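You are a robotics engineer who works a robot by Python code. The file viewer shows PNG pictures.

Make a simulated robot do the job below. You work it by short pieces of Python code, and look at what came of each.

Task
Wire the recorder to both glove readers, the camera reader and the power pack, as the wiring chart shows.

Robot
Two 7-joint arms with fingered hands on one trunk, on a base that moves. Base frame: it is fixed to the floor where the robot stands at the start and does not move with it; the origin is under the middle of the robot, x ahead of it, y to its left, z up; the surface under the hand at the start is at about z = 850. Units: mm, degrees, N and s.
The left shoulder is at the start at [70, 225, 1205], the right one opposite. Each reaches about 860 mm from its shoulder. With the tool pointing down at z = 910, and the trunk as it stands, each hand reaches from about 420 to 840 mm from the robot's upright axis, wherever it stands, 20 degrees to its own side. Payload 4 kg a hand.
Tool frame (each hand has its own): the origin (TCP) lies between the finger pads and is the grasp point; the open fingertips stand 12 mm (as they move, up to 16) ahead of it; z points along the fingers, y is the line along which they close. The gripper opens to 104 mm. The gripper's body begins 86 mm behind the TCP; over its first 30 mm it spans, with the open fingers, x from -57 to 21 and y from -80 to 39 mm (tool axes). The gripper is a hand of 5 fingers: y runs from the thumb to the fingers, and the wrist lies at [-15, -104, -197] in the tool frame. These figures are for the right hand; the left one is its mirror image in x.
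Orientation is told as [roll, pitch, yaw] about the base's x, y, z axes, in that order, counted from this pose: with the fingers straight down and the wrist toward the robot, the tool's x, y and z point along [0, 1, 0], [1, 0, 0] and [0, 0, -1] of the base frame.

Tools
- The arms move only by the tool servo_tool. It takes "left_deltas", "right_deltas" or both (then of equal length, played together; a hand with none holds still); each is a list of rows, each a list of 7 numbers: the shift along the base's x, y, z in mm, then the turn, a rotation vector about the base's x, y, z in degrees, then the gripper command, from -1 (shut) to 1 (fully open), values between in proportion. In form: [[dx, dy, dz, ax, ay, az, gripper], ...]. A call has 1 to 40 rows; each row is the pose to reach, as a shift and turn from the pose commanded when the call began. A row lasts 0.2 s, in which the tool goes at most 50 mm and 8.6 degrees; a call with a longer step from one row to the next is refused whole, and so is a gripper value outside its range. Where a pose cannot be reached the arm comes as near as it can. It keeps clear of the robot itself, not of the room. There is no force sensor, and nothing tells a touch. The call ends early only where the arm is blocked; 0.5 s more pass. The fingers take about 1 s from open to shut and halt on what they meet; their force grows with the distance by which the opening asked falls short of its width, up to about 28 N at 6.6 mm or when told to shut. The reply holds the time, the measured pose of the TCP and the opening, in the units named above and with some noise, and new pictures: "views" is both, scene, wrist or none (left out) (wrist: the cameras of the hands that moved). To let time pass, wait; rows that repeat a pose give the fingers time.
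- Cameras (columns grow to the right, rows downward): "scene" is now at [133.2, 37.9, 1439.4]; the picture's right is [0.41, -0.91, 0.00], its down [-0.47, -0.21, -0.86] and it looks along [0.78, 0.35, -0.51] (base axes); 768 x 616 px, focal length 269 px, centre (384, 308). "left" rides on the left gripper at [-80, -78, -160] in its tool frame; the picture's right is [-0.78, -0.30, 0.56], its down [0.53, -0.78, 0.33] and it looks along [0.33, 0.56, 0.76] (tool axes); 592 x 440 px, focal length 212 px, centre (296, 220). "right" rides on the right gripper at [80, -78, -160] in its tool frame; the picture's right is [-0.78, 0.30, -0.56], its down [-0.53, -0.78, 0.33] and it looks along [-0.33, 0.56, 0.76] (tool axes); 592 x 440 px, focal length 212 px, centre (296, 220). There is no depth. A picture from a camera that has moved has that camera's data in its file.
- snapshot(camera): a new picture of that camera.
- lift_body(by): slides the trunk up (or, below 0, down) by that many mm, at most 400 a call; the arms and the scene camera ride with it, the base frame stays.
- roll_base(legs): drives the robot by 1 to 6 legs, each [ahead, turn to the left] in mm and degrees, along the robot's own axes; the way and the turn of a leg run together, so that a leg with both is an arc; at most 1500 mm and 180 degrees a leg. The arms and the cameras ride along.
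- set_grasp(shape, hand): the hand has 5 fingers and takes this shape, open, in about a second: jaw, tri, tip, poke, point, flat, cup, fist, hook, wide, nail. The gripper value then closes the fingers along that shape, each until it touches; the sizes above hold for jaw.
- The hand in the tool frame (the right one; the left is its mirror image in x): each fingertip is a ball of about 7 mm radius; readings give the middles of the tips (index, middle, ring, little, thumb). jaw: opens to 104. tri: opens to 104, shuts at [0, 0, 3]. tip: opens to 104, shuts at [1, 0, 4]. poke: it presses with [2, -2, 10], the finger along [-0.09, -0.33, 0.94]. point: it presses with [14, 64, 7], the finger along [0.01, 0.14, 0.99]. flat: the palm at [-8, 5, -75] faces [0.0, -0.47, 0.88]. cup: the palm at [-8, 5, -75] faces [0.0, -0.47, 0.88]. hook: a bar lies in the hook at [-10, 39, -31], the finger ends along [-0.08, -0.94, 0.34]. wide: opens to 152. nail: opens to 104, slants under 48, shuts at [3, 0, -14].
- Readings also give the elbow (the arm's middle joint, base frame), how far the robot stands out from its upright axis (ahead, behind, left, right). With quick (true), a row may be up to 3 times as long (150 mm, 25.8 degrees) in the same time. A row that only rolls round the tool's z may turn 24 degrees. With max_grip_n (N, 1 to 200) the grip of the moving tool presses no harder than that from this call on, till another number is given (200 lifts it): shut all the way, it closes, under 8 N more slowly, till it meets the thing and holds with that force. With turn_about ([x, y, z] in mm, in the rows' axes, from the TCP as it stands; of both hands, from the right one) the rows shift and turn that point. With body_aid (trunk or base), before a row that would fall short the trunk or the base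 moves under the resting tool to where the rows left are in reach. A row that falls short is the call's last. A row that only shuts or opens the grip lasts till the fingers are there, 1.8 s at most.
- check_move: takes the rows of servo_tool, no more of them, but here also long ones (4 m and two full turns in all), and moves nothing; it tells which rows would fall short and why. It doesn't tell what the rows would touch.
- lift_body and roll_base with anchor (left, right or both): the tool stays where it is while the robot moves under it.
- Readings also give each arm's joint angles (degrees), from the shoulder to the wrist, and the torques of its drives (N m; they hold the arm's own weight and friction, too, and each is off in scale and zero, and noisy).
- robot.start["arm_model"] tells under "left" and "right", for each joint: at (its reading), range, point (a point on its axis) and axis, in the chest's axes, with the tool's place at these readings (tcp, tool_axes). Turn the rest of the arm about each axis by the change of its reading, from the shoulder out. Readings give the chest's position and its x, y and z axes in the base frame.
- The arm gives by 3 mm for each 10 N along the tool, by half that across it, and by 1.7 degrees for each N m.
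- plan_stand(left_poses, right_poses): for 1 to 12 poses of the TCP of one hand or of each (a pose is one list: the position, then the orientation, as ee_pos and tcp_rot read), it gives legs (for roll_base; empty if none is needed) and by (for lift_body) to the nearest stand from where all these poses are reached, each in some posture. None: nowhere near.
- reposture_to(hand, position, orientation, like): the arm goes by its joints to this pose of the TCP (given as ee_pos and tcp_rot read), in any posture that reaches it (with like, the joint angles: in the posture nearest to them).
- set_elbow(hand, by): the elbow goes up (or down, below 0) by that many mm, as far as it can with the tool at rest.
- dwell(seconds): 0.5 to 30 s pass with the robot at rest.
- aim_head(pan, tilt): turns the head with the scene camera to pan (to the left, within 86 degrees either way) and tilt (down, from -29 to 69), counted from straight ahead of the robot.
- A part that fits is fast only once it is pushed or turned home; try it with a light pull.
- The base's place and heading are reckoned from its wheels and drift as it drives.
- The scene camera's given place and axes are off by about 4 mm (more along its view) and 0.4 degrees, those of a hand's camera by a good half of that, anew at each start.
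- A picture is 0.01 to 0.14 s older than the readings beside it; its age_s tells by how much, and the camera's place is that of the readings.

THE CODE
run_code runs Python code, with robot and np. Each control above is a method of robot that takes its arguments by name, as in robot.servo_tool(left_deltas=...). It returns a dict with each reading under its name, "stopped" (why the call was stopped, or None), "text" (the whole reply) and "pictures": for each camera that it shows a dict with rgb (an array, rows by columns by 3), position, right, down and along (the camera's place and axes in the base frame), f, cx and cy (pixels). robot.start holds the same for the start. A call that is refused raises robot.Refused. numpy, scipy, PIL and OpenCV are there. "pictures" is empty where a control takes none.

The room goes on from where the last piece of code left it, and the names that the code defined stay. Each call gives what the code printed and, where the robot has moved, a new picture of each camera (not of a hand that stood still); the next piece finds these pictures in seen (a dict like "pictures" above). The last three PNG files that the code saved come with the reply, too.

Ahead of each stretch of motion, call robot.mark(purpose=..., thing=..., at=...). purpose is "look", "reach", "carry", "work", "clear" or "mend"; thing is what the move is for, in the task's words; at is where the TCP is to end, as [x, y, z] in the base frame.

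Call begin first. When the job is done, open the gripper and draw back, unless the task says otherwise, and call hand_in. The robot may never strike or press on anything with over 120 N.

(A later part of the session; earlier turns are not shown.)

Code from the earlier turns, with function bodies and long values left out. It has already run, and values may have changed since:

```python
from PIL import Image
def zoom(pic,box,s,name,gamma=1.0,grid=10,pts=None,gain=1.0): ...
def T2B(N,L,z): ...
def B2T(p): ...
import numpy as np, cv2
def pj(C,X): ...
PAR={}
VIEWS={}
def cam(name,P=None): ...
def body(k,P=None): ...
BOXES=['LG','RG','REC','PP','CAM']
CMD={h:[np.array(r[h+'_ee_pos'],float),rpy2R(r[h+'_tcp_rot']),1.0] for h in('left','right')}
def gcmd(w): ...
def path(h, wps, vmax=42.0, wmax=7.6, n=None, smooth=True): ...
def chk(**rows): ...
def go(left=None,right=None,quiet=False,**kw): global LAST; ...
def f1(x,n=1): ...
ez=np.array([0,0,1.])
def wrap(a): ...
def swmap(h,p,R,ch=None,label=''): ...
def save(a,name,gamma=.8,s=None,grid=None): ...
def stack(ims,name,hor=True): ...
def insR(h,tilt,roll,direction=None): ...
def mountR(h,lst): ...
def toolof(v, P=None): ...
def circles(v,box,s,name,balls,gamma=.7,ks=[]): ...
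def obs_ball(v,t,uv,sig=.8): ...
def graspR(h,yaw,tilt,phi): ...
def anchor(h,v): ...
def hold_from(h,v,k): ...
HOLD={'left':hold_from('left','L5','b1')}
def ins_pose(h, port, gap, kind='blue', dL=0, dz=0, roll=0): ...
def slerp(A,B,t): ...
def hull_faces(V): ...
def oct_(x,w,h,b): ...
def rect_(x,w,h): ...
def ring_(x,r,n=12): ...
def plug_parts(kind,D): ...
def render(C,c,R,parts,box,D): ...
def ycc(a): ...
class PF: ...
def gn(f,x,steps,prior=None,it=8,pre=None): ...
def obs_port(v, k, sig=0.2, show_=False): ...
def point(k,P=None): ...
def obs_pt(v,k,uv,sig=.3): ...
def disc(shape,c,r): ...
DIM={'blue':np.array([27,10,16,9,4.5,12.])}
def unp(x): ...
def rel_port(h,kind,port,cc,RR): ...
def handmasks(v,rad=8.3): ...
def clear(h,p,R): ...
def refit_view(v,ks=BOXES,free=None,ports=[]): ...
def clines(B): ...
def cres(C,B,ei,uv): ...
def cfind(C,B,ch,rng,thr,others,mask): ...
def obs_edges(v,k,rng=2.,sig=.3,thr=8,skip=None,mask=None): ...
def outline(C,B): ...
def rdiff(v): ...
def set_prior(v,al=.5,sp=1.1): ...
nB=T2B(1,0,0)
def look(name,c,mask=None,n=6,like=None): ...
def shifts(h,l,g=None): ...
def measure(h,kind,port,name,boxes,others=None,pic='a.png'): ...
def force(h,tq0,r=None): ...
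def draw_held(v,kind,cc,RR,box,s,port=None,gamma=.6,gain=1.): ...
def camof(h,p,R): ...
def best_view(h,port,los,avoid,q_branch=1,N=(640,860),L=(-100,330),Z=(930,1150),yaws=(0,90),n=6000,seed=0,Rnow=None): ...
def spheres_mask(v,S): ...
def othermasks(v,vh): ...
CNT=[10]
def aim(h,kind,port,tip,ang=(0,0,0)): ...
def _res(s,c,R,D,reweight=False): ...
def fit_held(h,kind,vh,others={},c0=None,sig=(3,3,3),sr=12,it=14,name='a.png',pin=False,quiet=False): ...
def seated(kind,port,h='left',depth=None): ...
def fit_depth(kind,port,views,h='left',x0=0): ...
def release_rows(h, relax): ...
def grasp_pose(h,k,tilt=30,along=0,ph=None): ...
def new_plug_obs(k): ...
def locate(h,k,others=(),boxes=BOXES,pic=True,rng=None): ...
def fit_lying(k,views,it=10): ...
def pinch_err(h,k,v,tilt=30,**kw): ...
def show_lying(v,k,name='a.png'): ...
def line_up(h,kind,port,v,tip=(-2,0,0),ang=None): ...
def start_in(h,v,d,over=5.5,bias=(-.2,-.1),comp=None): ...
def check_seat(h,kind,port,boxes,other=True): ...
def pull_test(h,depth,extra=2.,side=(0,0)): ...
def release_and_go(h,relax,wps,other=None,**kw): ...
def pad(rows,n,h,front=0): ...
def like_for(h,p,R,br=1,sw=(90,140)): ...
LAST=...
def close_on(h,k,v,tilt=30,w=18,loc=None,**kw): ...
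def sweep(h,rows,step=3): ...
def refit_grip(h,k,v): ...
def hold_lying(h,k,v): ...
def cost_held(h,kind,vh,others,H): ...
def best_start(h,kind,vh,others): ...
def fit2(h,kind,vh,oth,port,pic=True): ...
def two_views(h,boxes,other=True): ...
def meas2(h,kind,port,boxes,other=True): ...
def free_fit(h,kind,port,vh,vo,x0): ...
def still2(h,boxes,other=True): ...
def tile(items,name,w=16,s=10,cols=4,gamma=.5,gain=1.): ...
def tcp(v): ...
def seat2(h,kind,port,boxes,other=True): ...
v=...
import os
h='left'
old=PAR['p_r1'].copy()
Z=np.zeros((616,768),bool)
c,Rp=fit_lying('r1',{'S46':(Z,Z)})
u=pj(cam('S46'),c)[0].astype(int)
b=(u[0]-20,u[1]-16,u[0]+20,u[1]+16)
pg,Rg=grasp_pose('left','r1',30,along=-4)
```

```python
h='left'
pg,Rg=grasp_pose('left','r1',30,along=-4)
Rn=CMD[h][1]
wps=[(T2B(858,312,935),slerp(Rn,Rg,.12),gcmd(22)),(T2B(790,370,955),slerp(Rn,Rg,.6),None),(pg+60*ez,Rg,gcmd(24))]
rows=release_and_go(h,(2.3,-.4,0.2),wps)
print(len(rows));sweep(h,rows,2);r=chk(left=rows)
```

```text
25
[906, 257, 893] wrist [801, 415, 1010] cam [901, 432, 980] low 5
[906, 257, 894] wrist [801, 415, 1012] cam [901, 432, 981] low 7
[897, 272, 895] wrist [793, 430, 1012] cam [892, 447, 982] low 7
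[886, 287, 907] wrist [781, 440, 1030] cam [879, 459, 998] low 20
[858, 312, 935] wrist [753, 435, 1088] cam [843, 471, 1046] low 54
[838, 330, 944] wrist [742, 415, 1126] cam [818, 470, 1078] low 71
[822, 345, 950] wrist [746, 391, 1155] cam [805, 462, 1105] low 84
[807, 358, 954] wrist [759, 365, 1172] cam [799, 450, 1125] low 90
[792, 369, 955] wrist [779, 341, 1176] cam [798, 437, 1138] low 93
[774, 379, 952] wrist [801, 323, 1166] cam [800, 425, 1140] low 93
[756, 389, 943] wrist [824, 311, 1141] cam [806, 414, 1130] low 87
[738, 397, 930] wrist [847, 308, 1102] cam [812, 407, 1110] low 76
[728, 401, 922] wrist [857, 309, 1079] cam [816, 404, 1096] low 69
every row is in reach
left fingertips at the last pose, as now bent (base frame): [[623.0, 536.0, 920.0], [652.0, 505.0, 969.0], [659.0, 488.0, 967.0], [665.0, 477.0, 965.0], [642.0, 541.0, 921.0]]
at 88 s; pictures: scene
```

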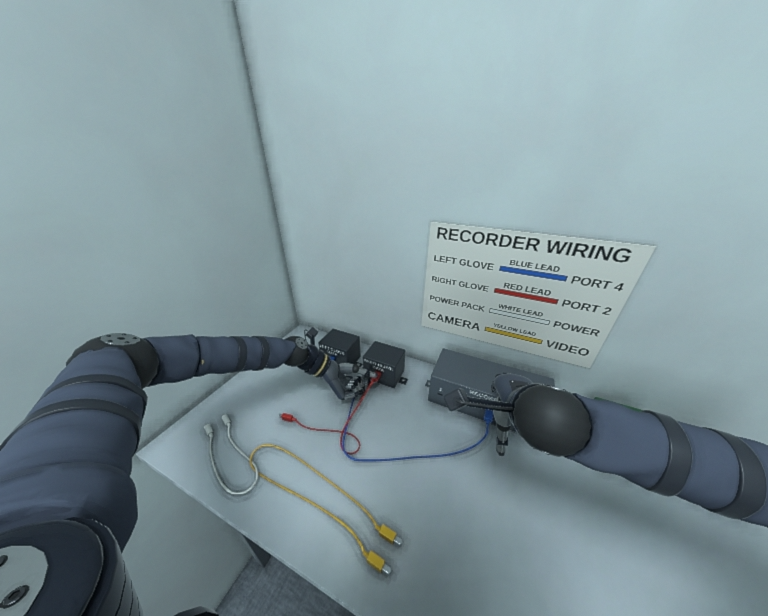

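```python
h='left'
robot.mark(purpose='reach',thing="red lead's other plug",at=pg.tolist())
go(left=rows)
v=locate(h,'r1')
c,Rp=fit_lying('r1',{v:handmasks(v)})
show_lying(v,'r1');print(LAST['left_elbow'])
```

```text
left t 93.9 pos [633.0, 536.2, 923.1] T [726.5, 400.4, 923.1] rot [-29.9, -3.1, -159.2] dev(T) [-1.7, -0.6, 1.5] [-0.1, 0.1, 0.2] gap 22.2
   q [99.9, 45.1, -129.6, 80.8, -71.2, 108.0, 47.3] tq [18.8, -0.9, 5.24, -1.4, -0.02, 0.71, 0.03] tips [0.2, 17.5, 3.9] [-0.5, -18.9, 3.6] chest z 1204.2
Traceback (most recent call last):
  File "code94", line 4, in <module>
    v=locate(h,'r1')
  File "code55", line 7, in locate
    CNT[0]+=1;v=h[0].upper()+str(CNT[0]);look(v,h);refit_view(v,boxes)
                                                   ~~~~~~~~~~^^^^^^^^^
  File "code34", line 11, in refit_view
    solve(free=free or ['v_'+v],it=2,verbose=it==2)
    ~~~~~^^^^^^^^^^^^^^^^^^^^^^^^^^^^^^^^^^^^^^^^^^
ValueError: need at least one array to concatenate
at 94 s; pictures: scene, left
```

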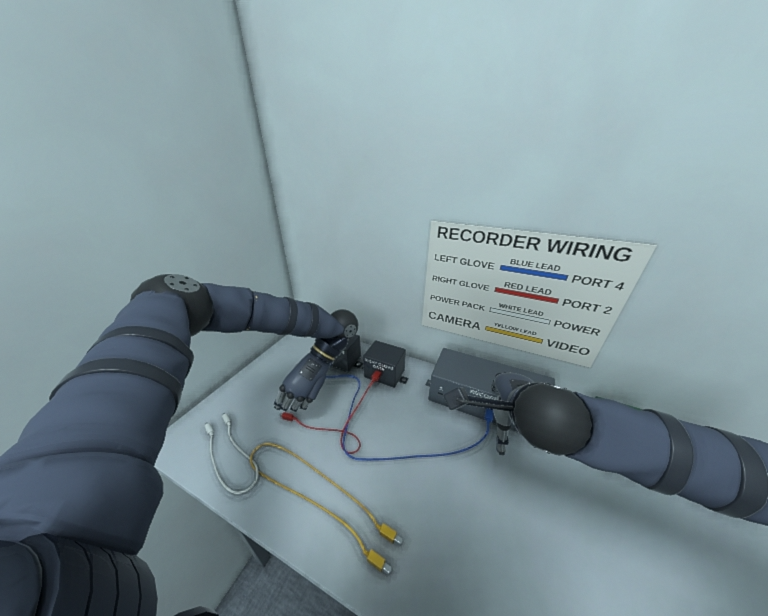

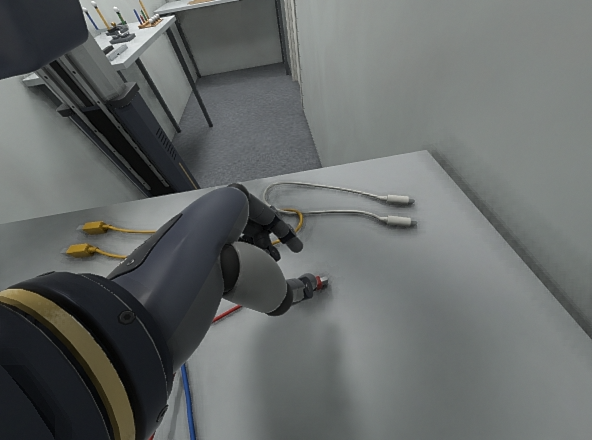

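```python
v='L%d'%CNT[0];print(v)
c,Rp,_,_=body('r1');c=np.r_[c[:2],PAR['table'][0]+DIM['red'][2]/2]
u=pj(cam(v),c)[0].astype(int);b=(u[0]-30,u[1]-25,u[0]+30,u[1]+25)
stack([draw_held(v,'red',c,Rp,b,11),zoom(VIEWS[v]['pic'],b,11,None,.6)],'a.png')
stack([zoom(VIEWS[v]['pic'],(365,185,430,235),11,None,.8),zoom(VIEWS[v]['pic'],(55,215,120,265),11,None,.8)],'b.png')
print({k:PAR[k] for k in PAR if k.startswith('d_') or k.startswith('p_')})
for k in('w1','w2','y1','y2'): print(k,body(k)[2],f1(pj(cam(v),body(k)[0])[0]))
```

```text
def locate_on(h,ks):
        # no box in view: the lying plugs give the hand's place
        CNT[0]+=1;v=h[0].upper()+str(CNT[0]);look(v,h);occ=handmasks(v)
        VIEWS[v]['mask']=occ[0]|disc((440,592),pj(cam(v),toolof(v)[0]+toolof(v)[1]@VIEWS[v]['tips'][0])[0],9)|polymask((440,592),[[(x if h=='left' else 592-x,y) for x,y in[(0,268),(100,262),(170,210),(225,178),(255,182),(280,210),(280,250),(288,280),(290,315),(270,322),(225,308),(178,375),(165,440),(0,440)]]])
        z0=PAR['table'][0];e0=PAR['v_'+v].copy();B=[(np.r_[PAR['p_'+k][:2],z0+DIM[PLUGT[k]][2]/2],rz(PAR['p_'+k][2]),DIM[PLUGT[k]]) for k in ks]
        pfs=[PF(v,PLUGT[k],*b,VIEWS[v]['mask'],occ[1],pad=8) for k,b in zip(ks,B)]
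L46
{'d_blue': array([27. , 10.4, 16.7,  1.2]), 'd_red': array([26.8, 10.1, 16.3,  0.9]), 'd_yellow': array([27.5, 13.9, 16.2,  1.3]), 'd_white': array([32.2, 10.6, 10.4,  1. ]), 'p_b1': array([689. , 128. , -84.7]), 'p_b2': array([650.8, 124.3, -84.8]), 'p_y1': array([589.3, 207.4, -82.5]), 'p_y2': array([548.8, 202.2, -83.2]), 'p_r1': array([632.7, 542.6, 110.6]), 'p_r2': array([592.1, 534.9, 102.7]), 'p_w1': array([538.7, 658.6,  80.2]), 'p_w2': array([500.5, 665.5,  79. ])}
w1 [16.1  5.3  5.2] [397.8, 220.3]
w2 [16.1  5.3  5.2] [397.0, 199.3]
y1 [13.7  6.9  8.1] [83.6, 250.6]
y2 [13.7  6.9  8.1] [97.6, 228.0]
at 94 s; pictures: a.png, b.png
```

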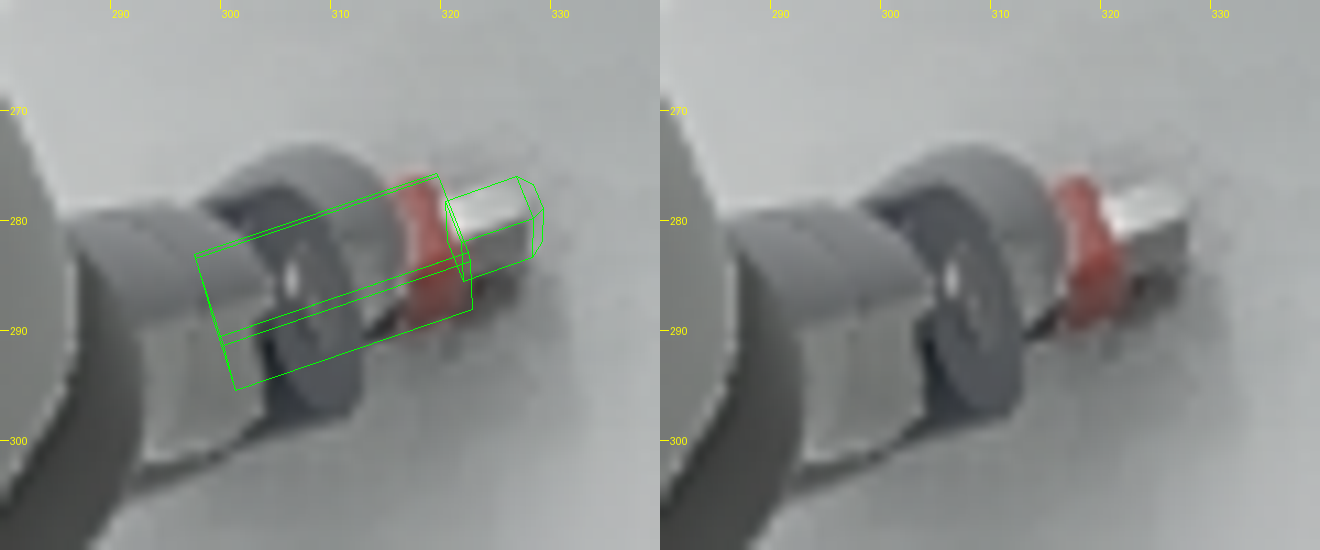

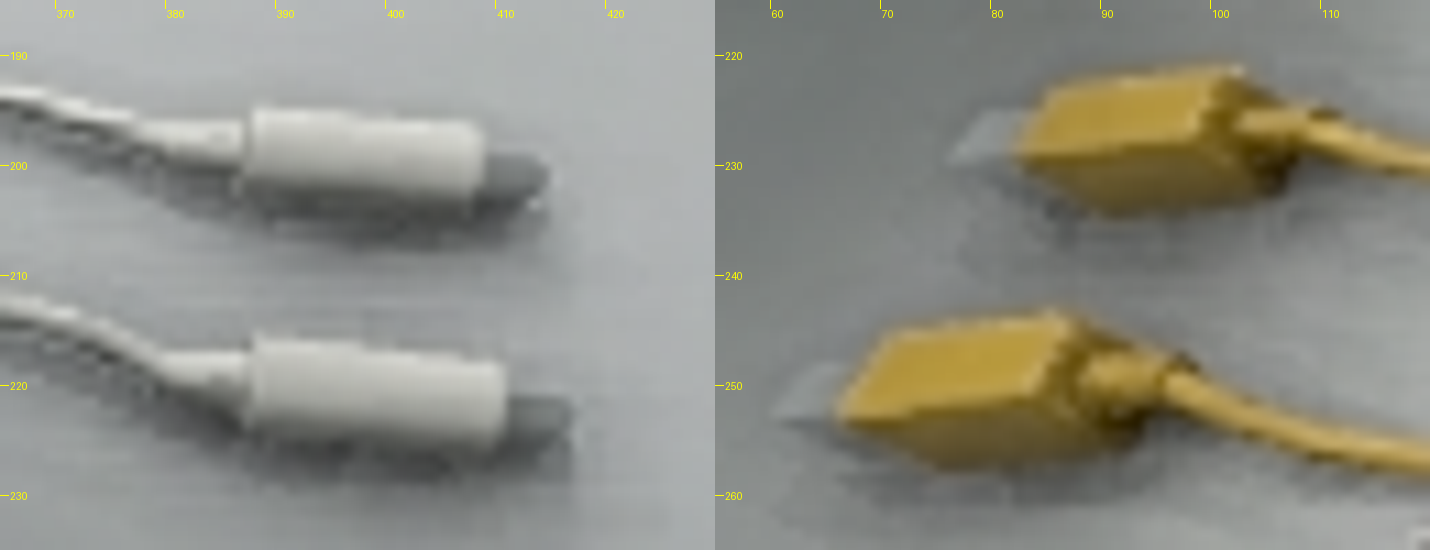

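```python
h='left'
def just_look(h):
    CNT[0]+=1;v=h[0].upper()+str(CNT[0]);look(v,h);return v
anchor(h,v)
pg,Rg=grasp_pose(h,'r1',30,along=-4)
rows=path(h,[(pg+1*ez,Rg,gcmd(21))],vmax=22)
go(left=rows)
v=just_look(h)
c,Rp=fit_lying('r1',{v:handmasks(v)})
pinch_err(h,'r1',v,30,along=-4);show_lying(v,'r1')
```

```text
anchor shift [-1.32, -0.27, 1.39] [-0.15, 0.02, 0.30]
left t 95.3 pos [636.1, 535.9, 864.0] T [729.5, 399.5, 864.0] rot [-30.0, -2.9, -159.7] dev(T) [1.3, -1.5, 1.4] [0.0, -0.1, -0.3] gap 21.2
   q [91.8, 41.7, -129.5, 74.8, -73.1, 102.4, 45.4] tq [18.0, 0.92, 3.93, -0.74, -0.11, 0.34, -0.02] tips [-1.4, 17.3, 3.8] [-1.1, -18.0, 3.2] chest z 1204.3
r1 T [727.66, 406.39, 857.84] yaw 111.5 moved [0.23, -0.38, 0.94] sd [0.06, 0.06, 0.22]
 pinch error along, across, up [-0.90, -1.29, 2.00] turn [0.0, 0.0, -1.1]
at 95 s; pictures: scene, left, a.png
```

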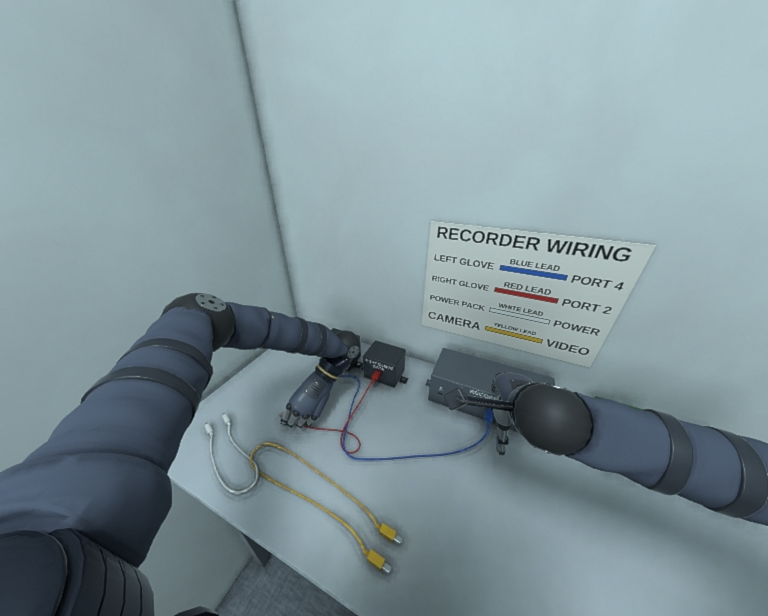

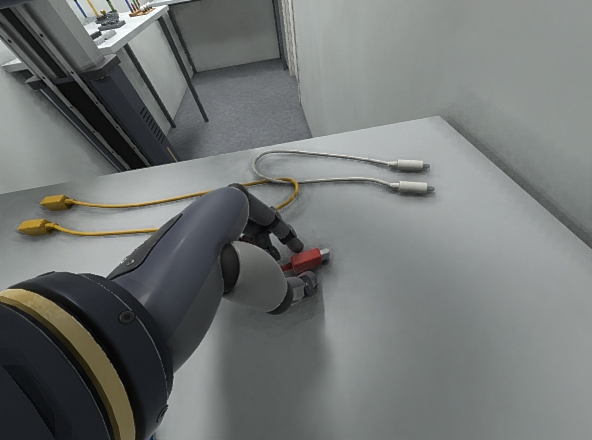

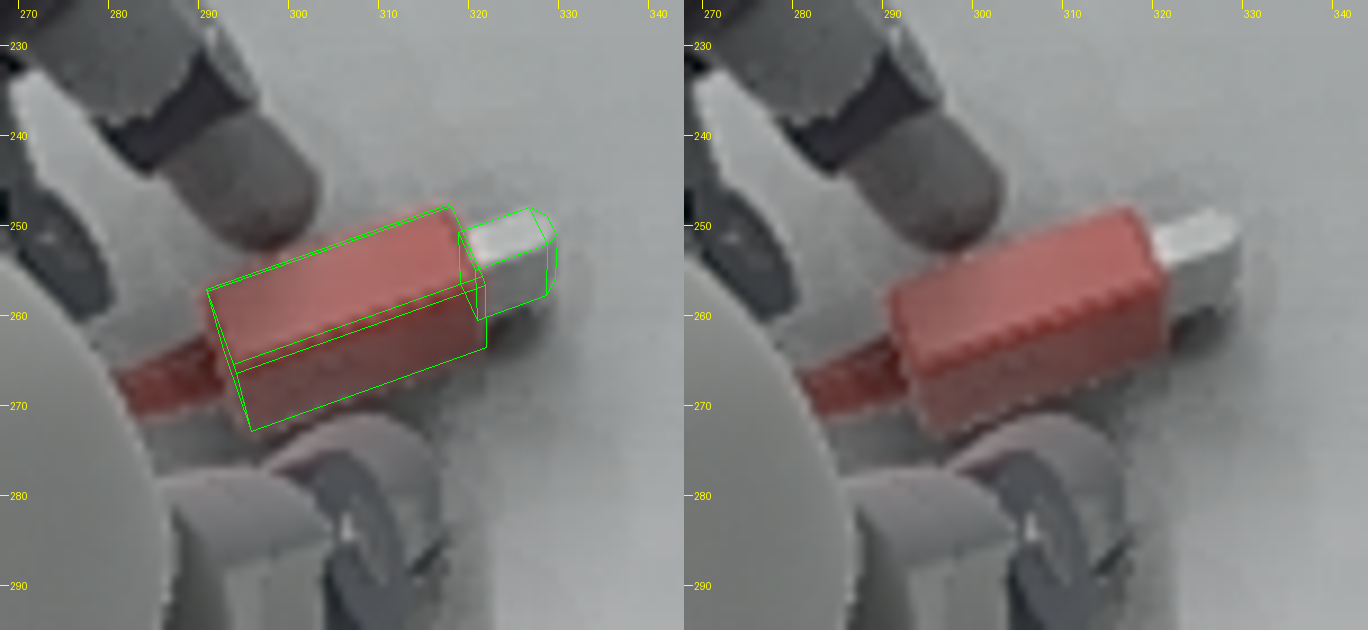

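```python
h='left'
v=close_on(h,'r1',v,30,w=18,loc=lambda:just_look('left'),along=-4.5)
print(HOLD[h][0])
```

```text
anchor shift [1.64, -1.06, 1.00] [-0.02, -0.00, -0.20]
left t 96.4 pos [633.6, 536.5, 861.2] T [727.2, 400.6, 861.2] rot [-29.9, -3.0, -158.6] dev(T) [-1.4, 0.4, -0.4] [-0.1, -0.0, -0.1] gap 14.3
   q [91.6, 41.8, -129.4, 74.5, -72.7, 102.2, 45.9] tq [19.21, 0.07, 4.1, -1.06, -0.09, 0.51, 0.03] tips [-2.2, 9.8, 2.7] [-0.9, -10.6, 0.7] chest z 1204.2
 x [0.60, 0.92, -0.54, -1.29, 5.23, 0.03] sd [0.15, 0.26, 0.49, 1.00, 1.22, 0.71] last [0.06, 0.11, -0.22, -0.03, -0.29, -0.17]
 tips in plug frame [-3.0, 9.5, 2.5, -5.2, -10.9, 1.9] plug in tool [-3.6, 0.1, 5.9] turn vs nominal [-4.3, 5.2, 0.0]
 plug moved [0.60, 0.92, -0.54] [-1.3, 5.2, 0.0]
[-3.6  0.1  5.9]
at 96 s; pictures: scene, left, a.png
```

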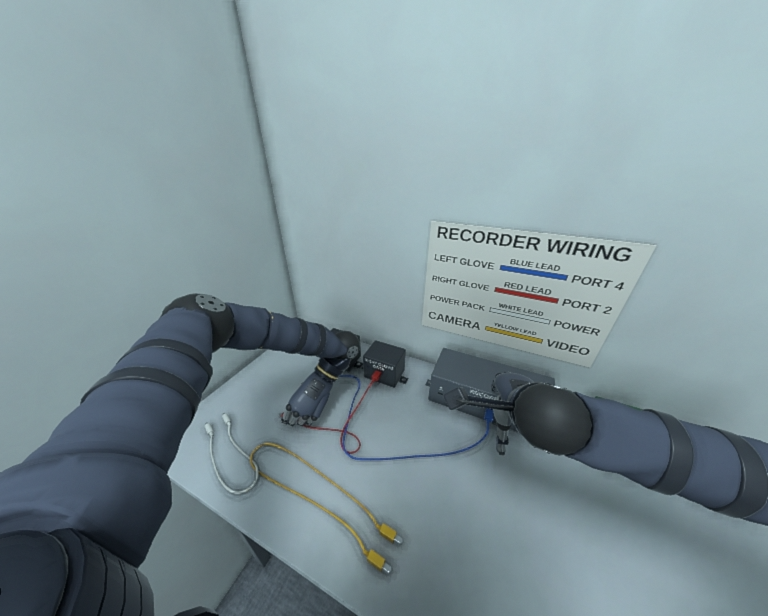

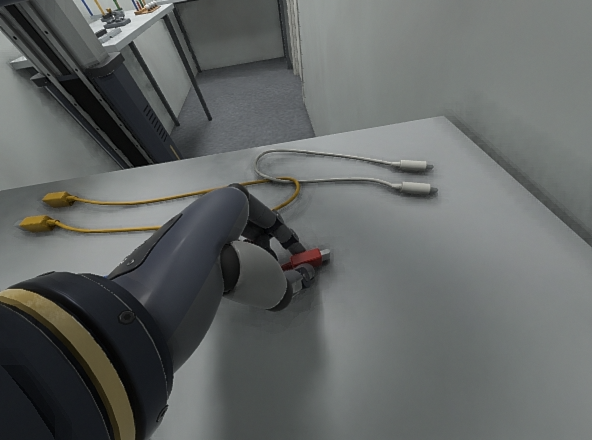

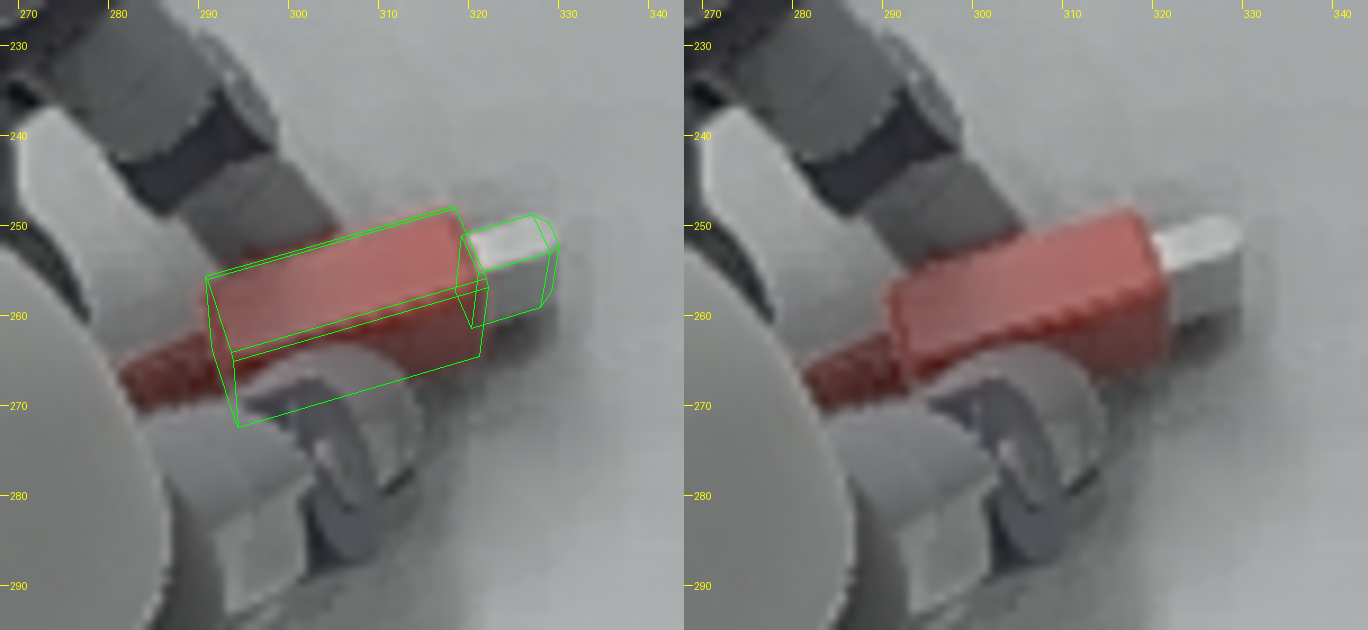

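```python
h='left'
fit_lying('r1',{v:handmasks(v)});hold_lying(h,'r1',v);anchor(h,v);print(HOLD[h][0])
pi,Ri=aim(h,'red','p2',(-9,0,3.0),(-.5,2,1))
p0,R0_,_=CMD[h]
wps=[(p0+35*ez,R0_,-1),(T2B(770,290,945),slerp(R0_,Ri,.4),None),(T2B(845,90,925),slerp(R0_,Ri,.93),None),(pi-10*nB+4*ez,Ri,None),(pi,Ri,None)]
rows=path(h,wps);print(len(rows));sweep(h,rows,2);clear(h,pi,Ri)
rr=path('right',[(T2B(825,-265,1000),None,None)],n=12);rr=np.vstack([rr]+[rr[-1:]]*(len(rows)-len(rr)))
swmap(h,pi,Ri,label='p2')
r=chk(left=rows,right=rr)
```

```text
r1 T [726.72, 407.22, 857.84] yaw 108.8 moved [-1.08, 0.62, -2.70] sd [0.08, 0.06, 0.26]
anchor shift [-0.59, 0.71, -1.01] [-0.06, -0.05, -0.11]
[-4.2  0.   5.6]
20
[728, 401, 873] wrist [858, 311, 1031] cam [816, 406, 1047] low 21
[734, 384, 922] wrist [843, 297, 1096] cam [808, 396, 1102] low 68
[747, 351, 936] wrist [813, 277, 1136] cam [794, 380, 1123] low 79
[760, 317, 943] wrist [783, 265, 1159] cam [783, 367, 1131] low 84
[774, 280, 945] wrist [757, 259, 1167] cam [777, 353, 1126] low 83
[787, 241, 944] wrist [734, 256, 1160] cam [776, 339, 1112] low 79
[800, 199, 940] wrist [720, 254, 1141] cam [781, 322, 1090] low 74
[817, 152, 935] wrist [719, 248, 1111] cam [797, 298, 1062] low 60
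[843, 95, 926] wrist [737, 229, 1069] cam [829, 260, 1029] low 43
[878, 42, 901] wrist [773, 198, 1021] cam [871, 217, 987] low 14
 knuckles over table [9.3, 10.1, 16.2, 25.6, 13.3, 17.1, 16.2, 28.4, 29.1] camera [882.8, 216.2, 982.6]
p2 | q6+ [[-24, 132]] best 47@42 q[28, 29, -32, 97, -116, 62, -29] | q6- [[-24, 132]] best 31@12 q[20, 8, -9, 97, 48, -82, 138]
every row is in reach
left fingertips at the last pose, as now bent (base frame): [[866.0, 216.0, 886.0], [821.0, 252.0, 905.0], [804.0, 247.0, 910.0], [792.0, 242.0, 911.0], [865.0, 216.0, 907.0]]
right fingertips at the last pose, as now bent (base frame): [[914.0, -70.0, 1007.0], [921.0, -86.0, 1007.0], [926.0, -102.0, 1012.0], [926.0, -117.0, 1031.0], [808.0, -117.0, 988.0]]
at 96 s; pictures: scene
```

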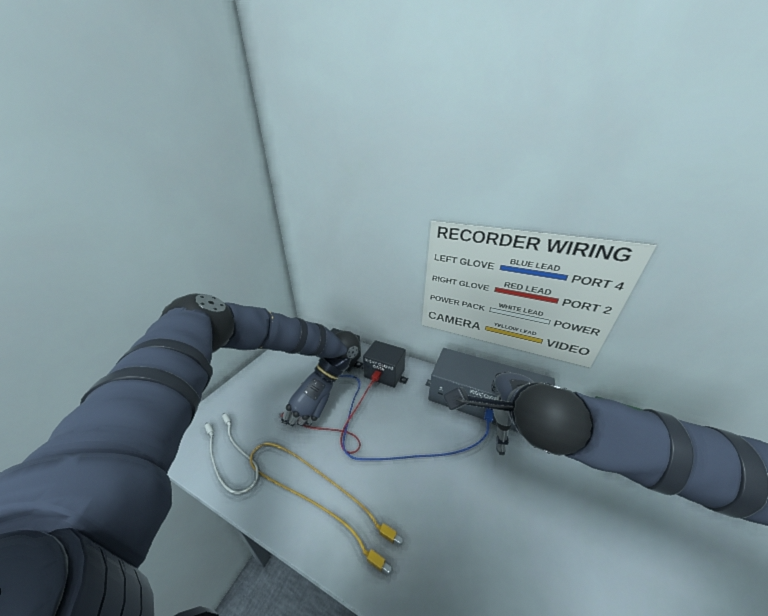

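```python
h='left'
robot.mark(purpose='carry',thing='red plug to the recorder, port 2',at=pi.tolist())
go(left=rows,right=rr);print(LAST['left_elbow'])
vh,d,a=meas2(h,'red','p2',['REC','RG'])
```

```text
left t 100.9 pos [862.2, 214.9, 897.4] T [887.7, 40.1, 897.4] rot [34.9, 84.5, 167.5] dev(T) [-1.7, -1.1, 1.1] [-0.1, 0.4, 0.4] gap 7.0
   q [81.3, 43.9, -112.4, 97.1, -86.1, 14.8, -13.4] tq [18.99, 0.76, 7.36, 0.58, -0.06, -0.5, 0.07] tips [-1.2, 10.1, 3.8] [0.3, -9.7, 2.5] chest z 1206.8
right t 100.9 pos [861.8, -95.2, 999.5] T [826.0, -263.8, 999.5] rot [-3.2, -9.9, 21.0] dev(T) [1.0, 1.2, -0.5] [-0.2, 0.1, -0.0] gap 103.7
   q [84.3, 68.0, -89.8, 127.3, -136.7, 62.4, -118.7] tq [11.86, 0.82, 7.08, 1.29, -0.57, -0.3, -0.03] tips [6.3, 57.6, 3.2] [-0.6, -58.8, 2.6] chest z 1206.8
[522.2, 529.3, 1161.8]
n 107 median 0.2 >3: 0 step 0.006
v_L49 0.07 -0.06 -0.05 -1.62 0.73 0.20 +- 0.04 0.06 0.05 0.24 0.20 0.19
n 33 median 0.13 >3: 1 step 0.001
v_R49 -0.03 0.02 0.00 -0.29 -0.79 0.48 +- 0.07 0.07 0.06 0.46 0.47 0.46
 true-cmd [-1.20, 0.04, -0.45]
 start [(np.float64(0.249), -4.5, 0, 0), (np.float64(0.257), 0, 0, 0), (np.float64(0.265), 0, -8, 0)]
 x [-0.36, 0.05, -1.96, -0.61, -0.64, 5.17] sd [0.05, 0.05, 0.06, 0.55, 0.27, 0.22] last [-0.00, -0.00, -0.00, 0.02, -0.01, -0.01]
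 tips in plug frame [-3.5, 9.8, 2.7, -4.8, -10.0, 1.9] plug in tool [-2.9, 0.0, 7.2] turn vs nominal [-3.6, -0.7, -1.9]
 cost 0.157
 tip rel. p2: N,L,z [-10.52, -1.50, 2.05] turn about N,L,z [-1.2, 3.0, 2.0]
at 101 s; pictures: scene, right, left, a.png
```

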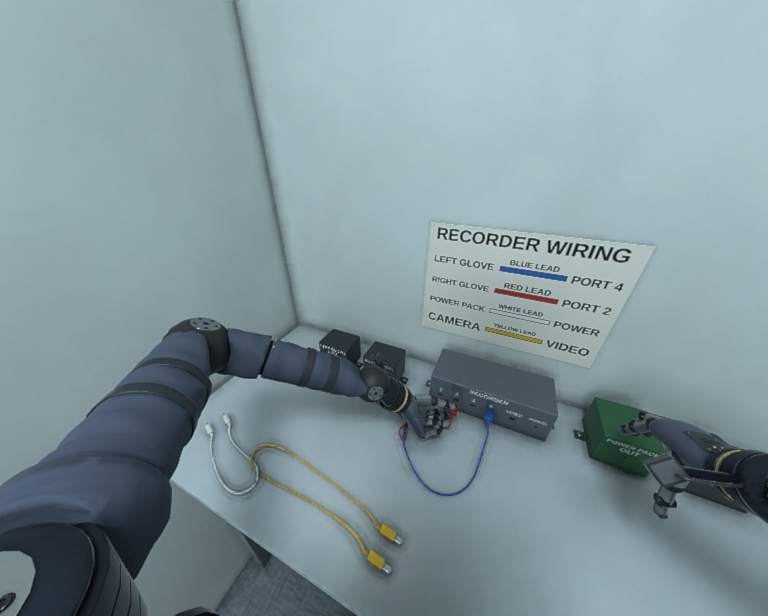

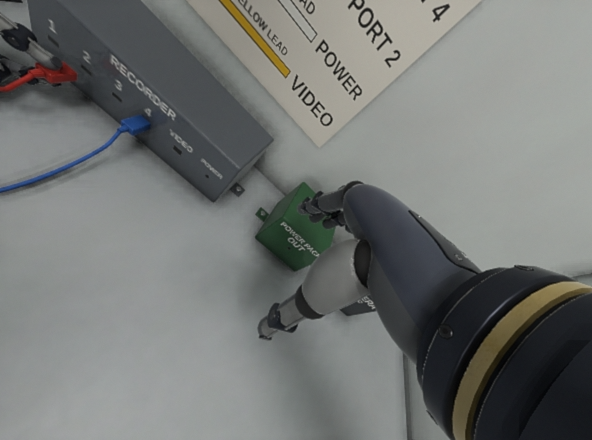

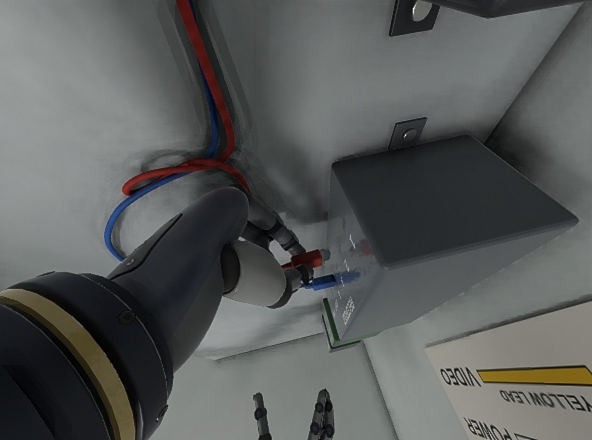

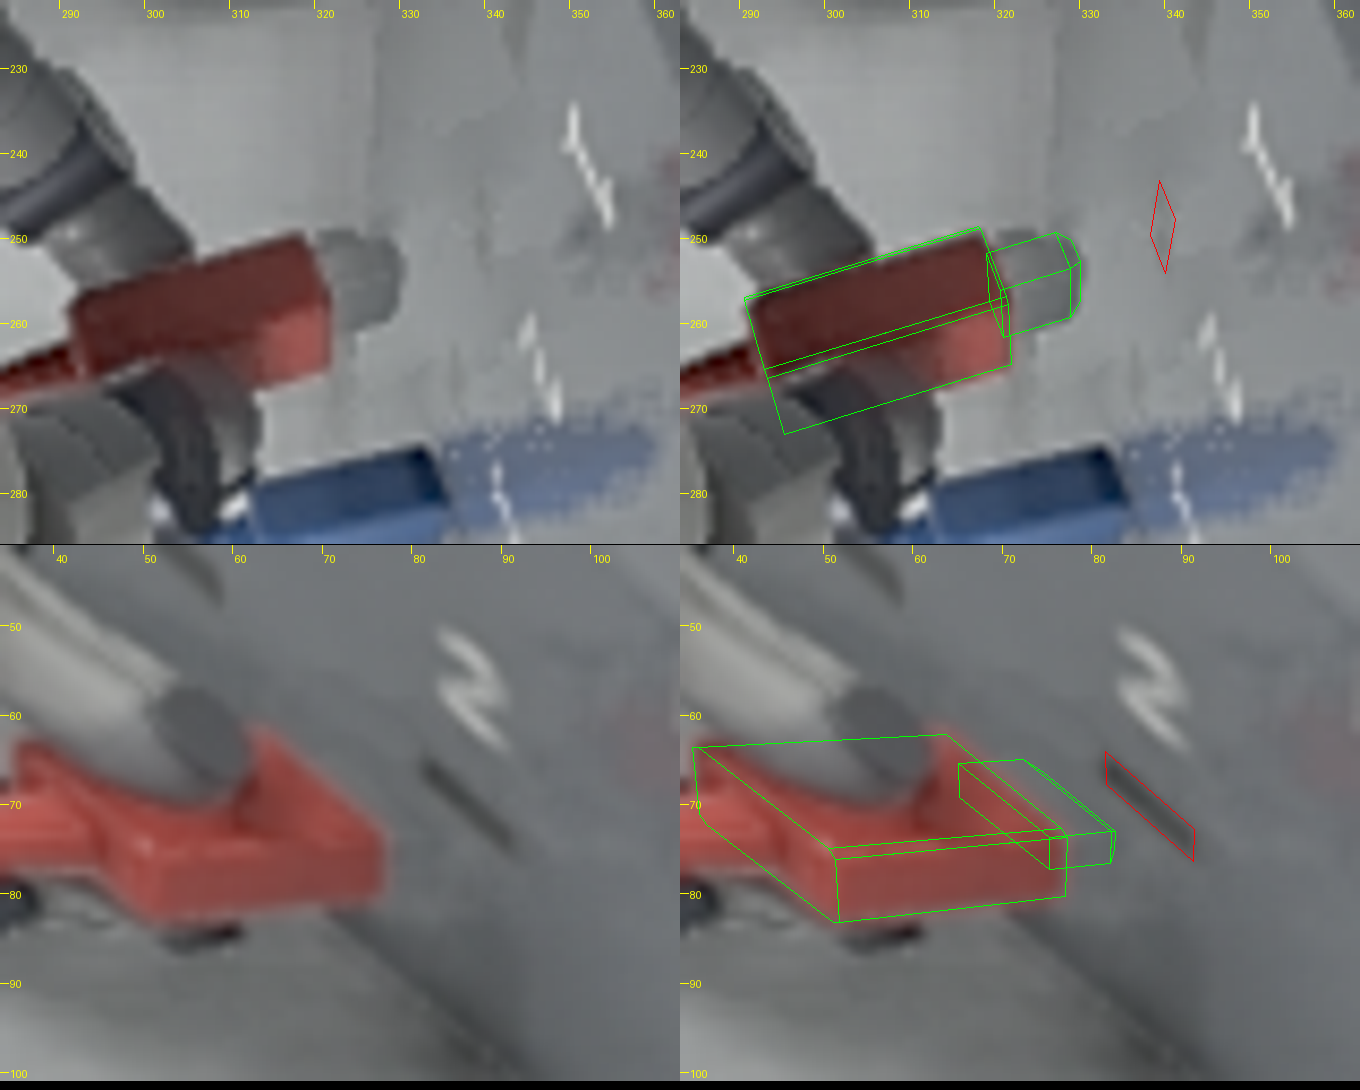

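```python
h='left'
line_up(h,'red','p2',vh,(-2,0,0),(-1,2.5,1.2))
vh,d,a=meas2(h,'red','p2',['REC','RG'])
```

```text
anchor shift [-1.20, 0.04, -0.45] [-0.05, 0.36, 0.38]
 knuckles over table [6.6, 7.3, 13.3, 22.7, 10.5, 14.3, 13.5, 25.5, 26.4] camera [891.2, 218.0, 980.2]
left t 102.1 pos [870.3, 219.7, 893.0] T [896.6, 43.2, 893.0] rot [30.6, 84.7, 162.3] dev(T) [-0.2, 0.0, -0.6] [0.0, 0.2, -0.1] gap 8.3
   q [78.7, 43.6, -109.0, 94.2, -80.0, 17.1, -22.1] tq [19.86, 1.08, 6.92, 0.8, -0.14, -0.59, 0.13] tips [-1.2, 10.1, 3.8] [0.4, -11.1, 2.1] chest z 1206.7
n 84 median 0.27 >3: 0 step 0.013
v_L50 0.14 -0.00 0.01 -1.22 0.18 0.94 +- 0.04 0.06 0.05 0.24 0.21 0.20
n 34 median 0.22 >3: 0 step 0.005
v_R50 -0.02 0.05 -0.01 -0.12 -0.53 0.38 +- 0.07 0.07 0.06 0.45 0.47 0.45
 true-cmd [1.21, -0.11, -0.64]
 start [(np.float64(0.191), -4.5, 0, 0), (np.float64(0.194), 0, 0, 0), (np.float64(0.208), 0, 0, -1.2)]
 x [0.16, -0.30, -0.82, 1.27, 1.78, 3.34] sd [0.05, 0.05, 0.06, 0.50, 0.28, 0.20] last [0.00, -0.01, -0.00, 0.03, -0.03, 0.00]
 tips in plug frame [-3.9, 10.2, 3.2, -5.0, -11.1, 3.0] plug in tool [-2.7, -0.4, 7.9] turn vs nominal [-2.2, 1.0, -3.1]
 cost 0.154
 tip rel. p2: N,L,z [-0.63, -1.69, 0.22] turn about N,L,z [0.7, 1.1, -0.7]
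at 104 s; pictures: scene, left, a.png
```

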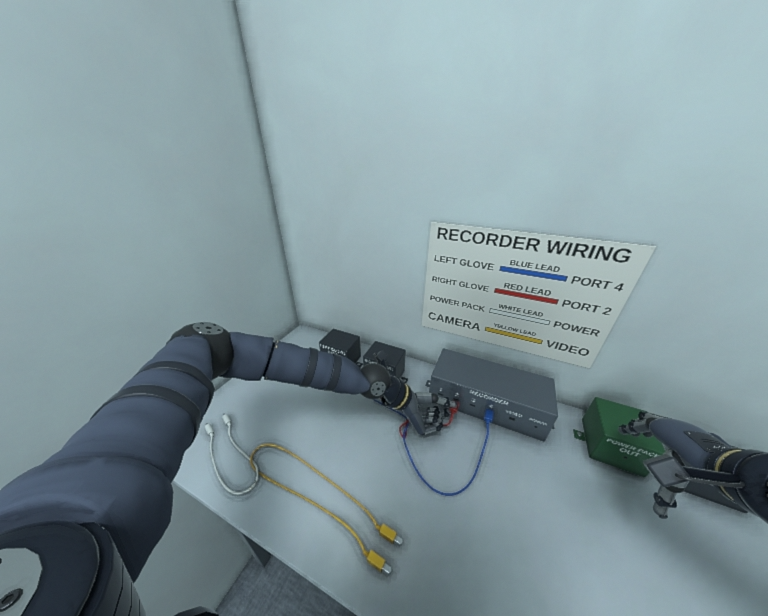

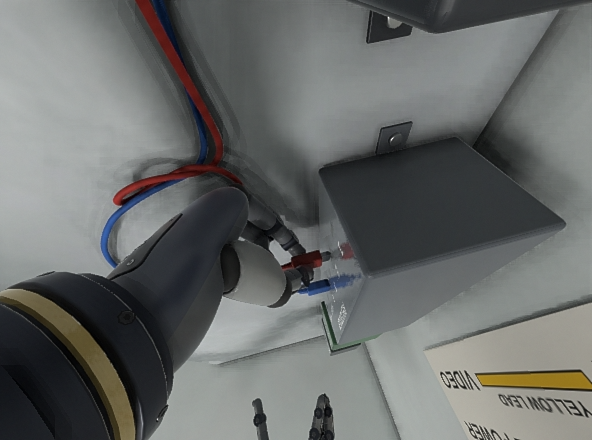

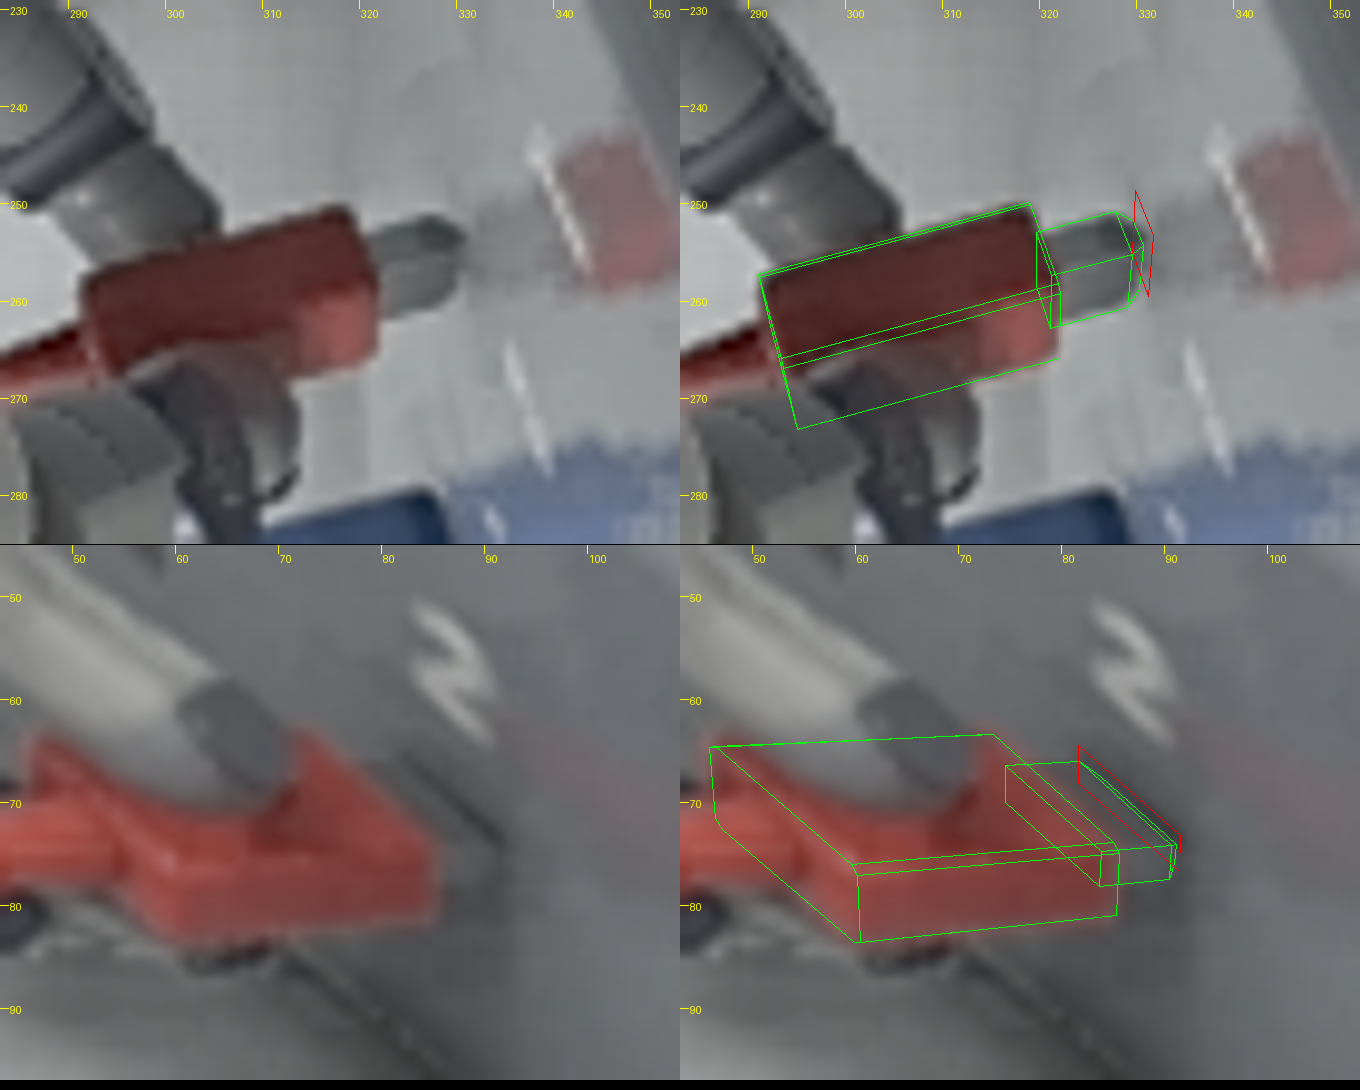

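```python
h='left'
robot.mark(purpose='work',thing='push the red plug into port 2',at=(toolof(vh)[0]+10*nB).tolist())
start_in(h,vh,d,over=6,bias=(-.3,0),comp=(-.25,.22))
vh,vo,d,a=seat2(h,'red','p2',['REC','RG'])
```

```text
anchor shift [1.21, -0.11, -0.64] [0.36, -0.23, -0.19]
left t 105.4 pos [875.8, 221.6, 894.4] T [902.3, 44.0, 894.4] rot [26.1, 84.7, 157.6] dev(T) [-2.2, 0.7, 0.7] [0.0, 0.2, -0.1] gap 6.7
   q [78.2, 43.4, -107.9, 93.1, -78.8, 18.0, -24.0] tq [22.05, 1.69, 9.05, -0.73, -0.13, -1.17, 0.18] tips [-1.2, 10.1, 3.8] [1.0, -9.0, 2.2] chest z 1206.6
 force [2.8, 1.1, 2.0]
n 127 median 0.29 >3: 0 step 0.011
v_L51 0.10 -0.06 0.01 -0.53 -0.28 0.43 +- 0.04 0.06 0.03 0.14 0.05 0.17
n 31 median 0.2 >3: 1 step 0.006
v_R51 -0.05 0.02 -0.03 -0.69 -1.73 0.91 +- 0.07 0.07 0.06 0.47 0.47 0.46
 true-cmd [-2.34, 1.02, -0.97]
 TCP [902.22, 44.38, 892.75] pushed [6.0, -1.1, 1.0]
[(np.float64(0.16), np.float64(-6.9), 0), (np.float64(0.182), np.float64(-7.9), 0), (np.float64(0.196), np.float64(-5.9), 0)]
 x [-0.01, 0.02, 0.70, 1.84, 1.84, 0.43] sd [0.05, 0.05, 0.06, 0.57, 0.29, 0.22] last [-0.00, -0.01, -0.00, 0.12, -0.03, 0.04]
 tips in plug frame [-2.9, 9.7, 2.1, -4.3, -9.6, 2.0] plug in tool [-2.1, 0.2, 6.7] turn vs nominal [-1.1, 1.9, -3.9]
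 tip rel. p2: N,L,z [2.48, -0.02, -0.21] turn about N,L,z [1.8, 0.4, -1.8]
at 105 s; pictures: scene, left, a.png
```

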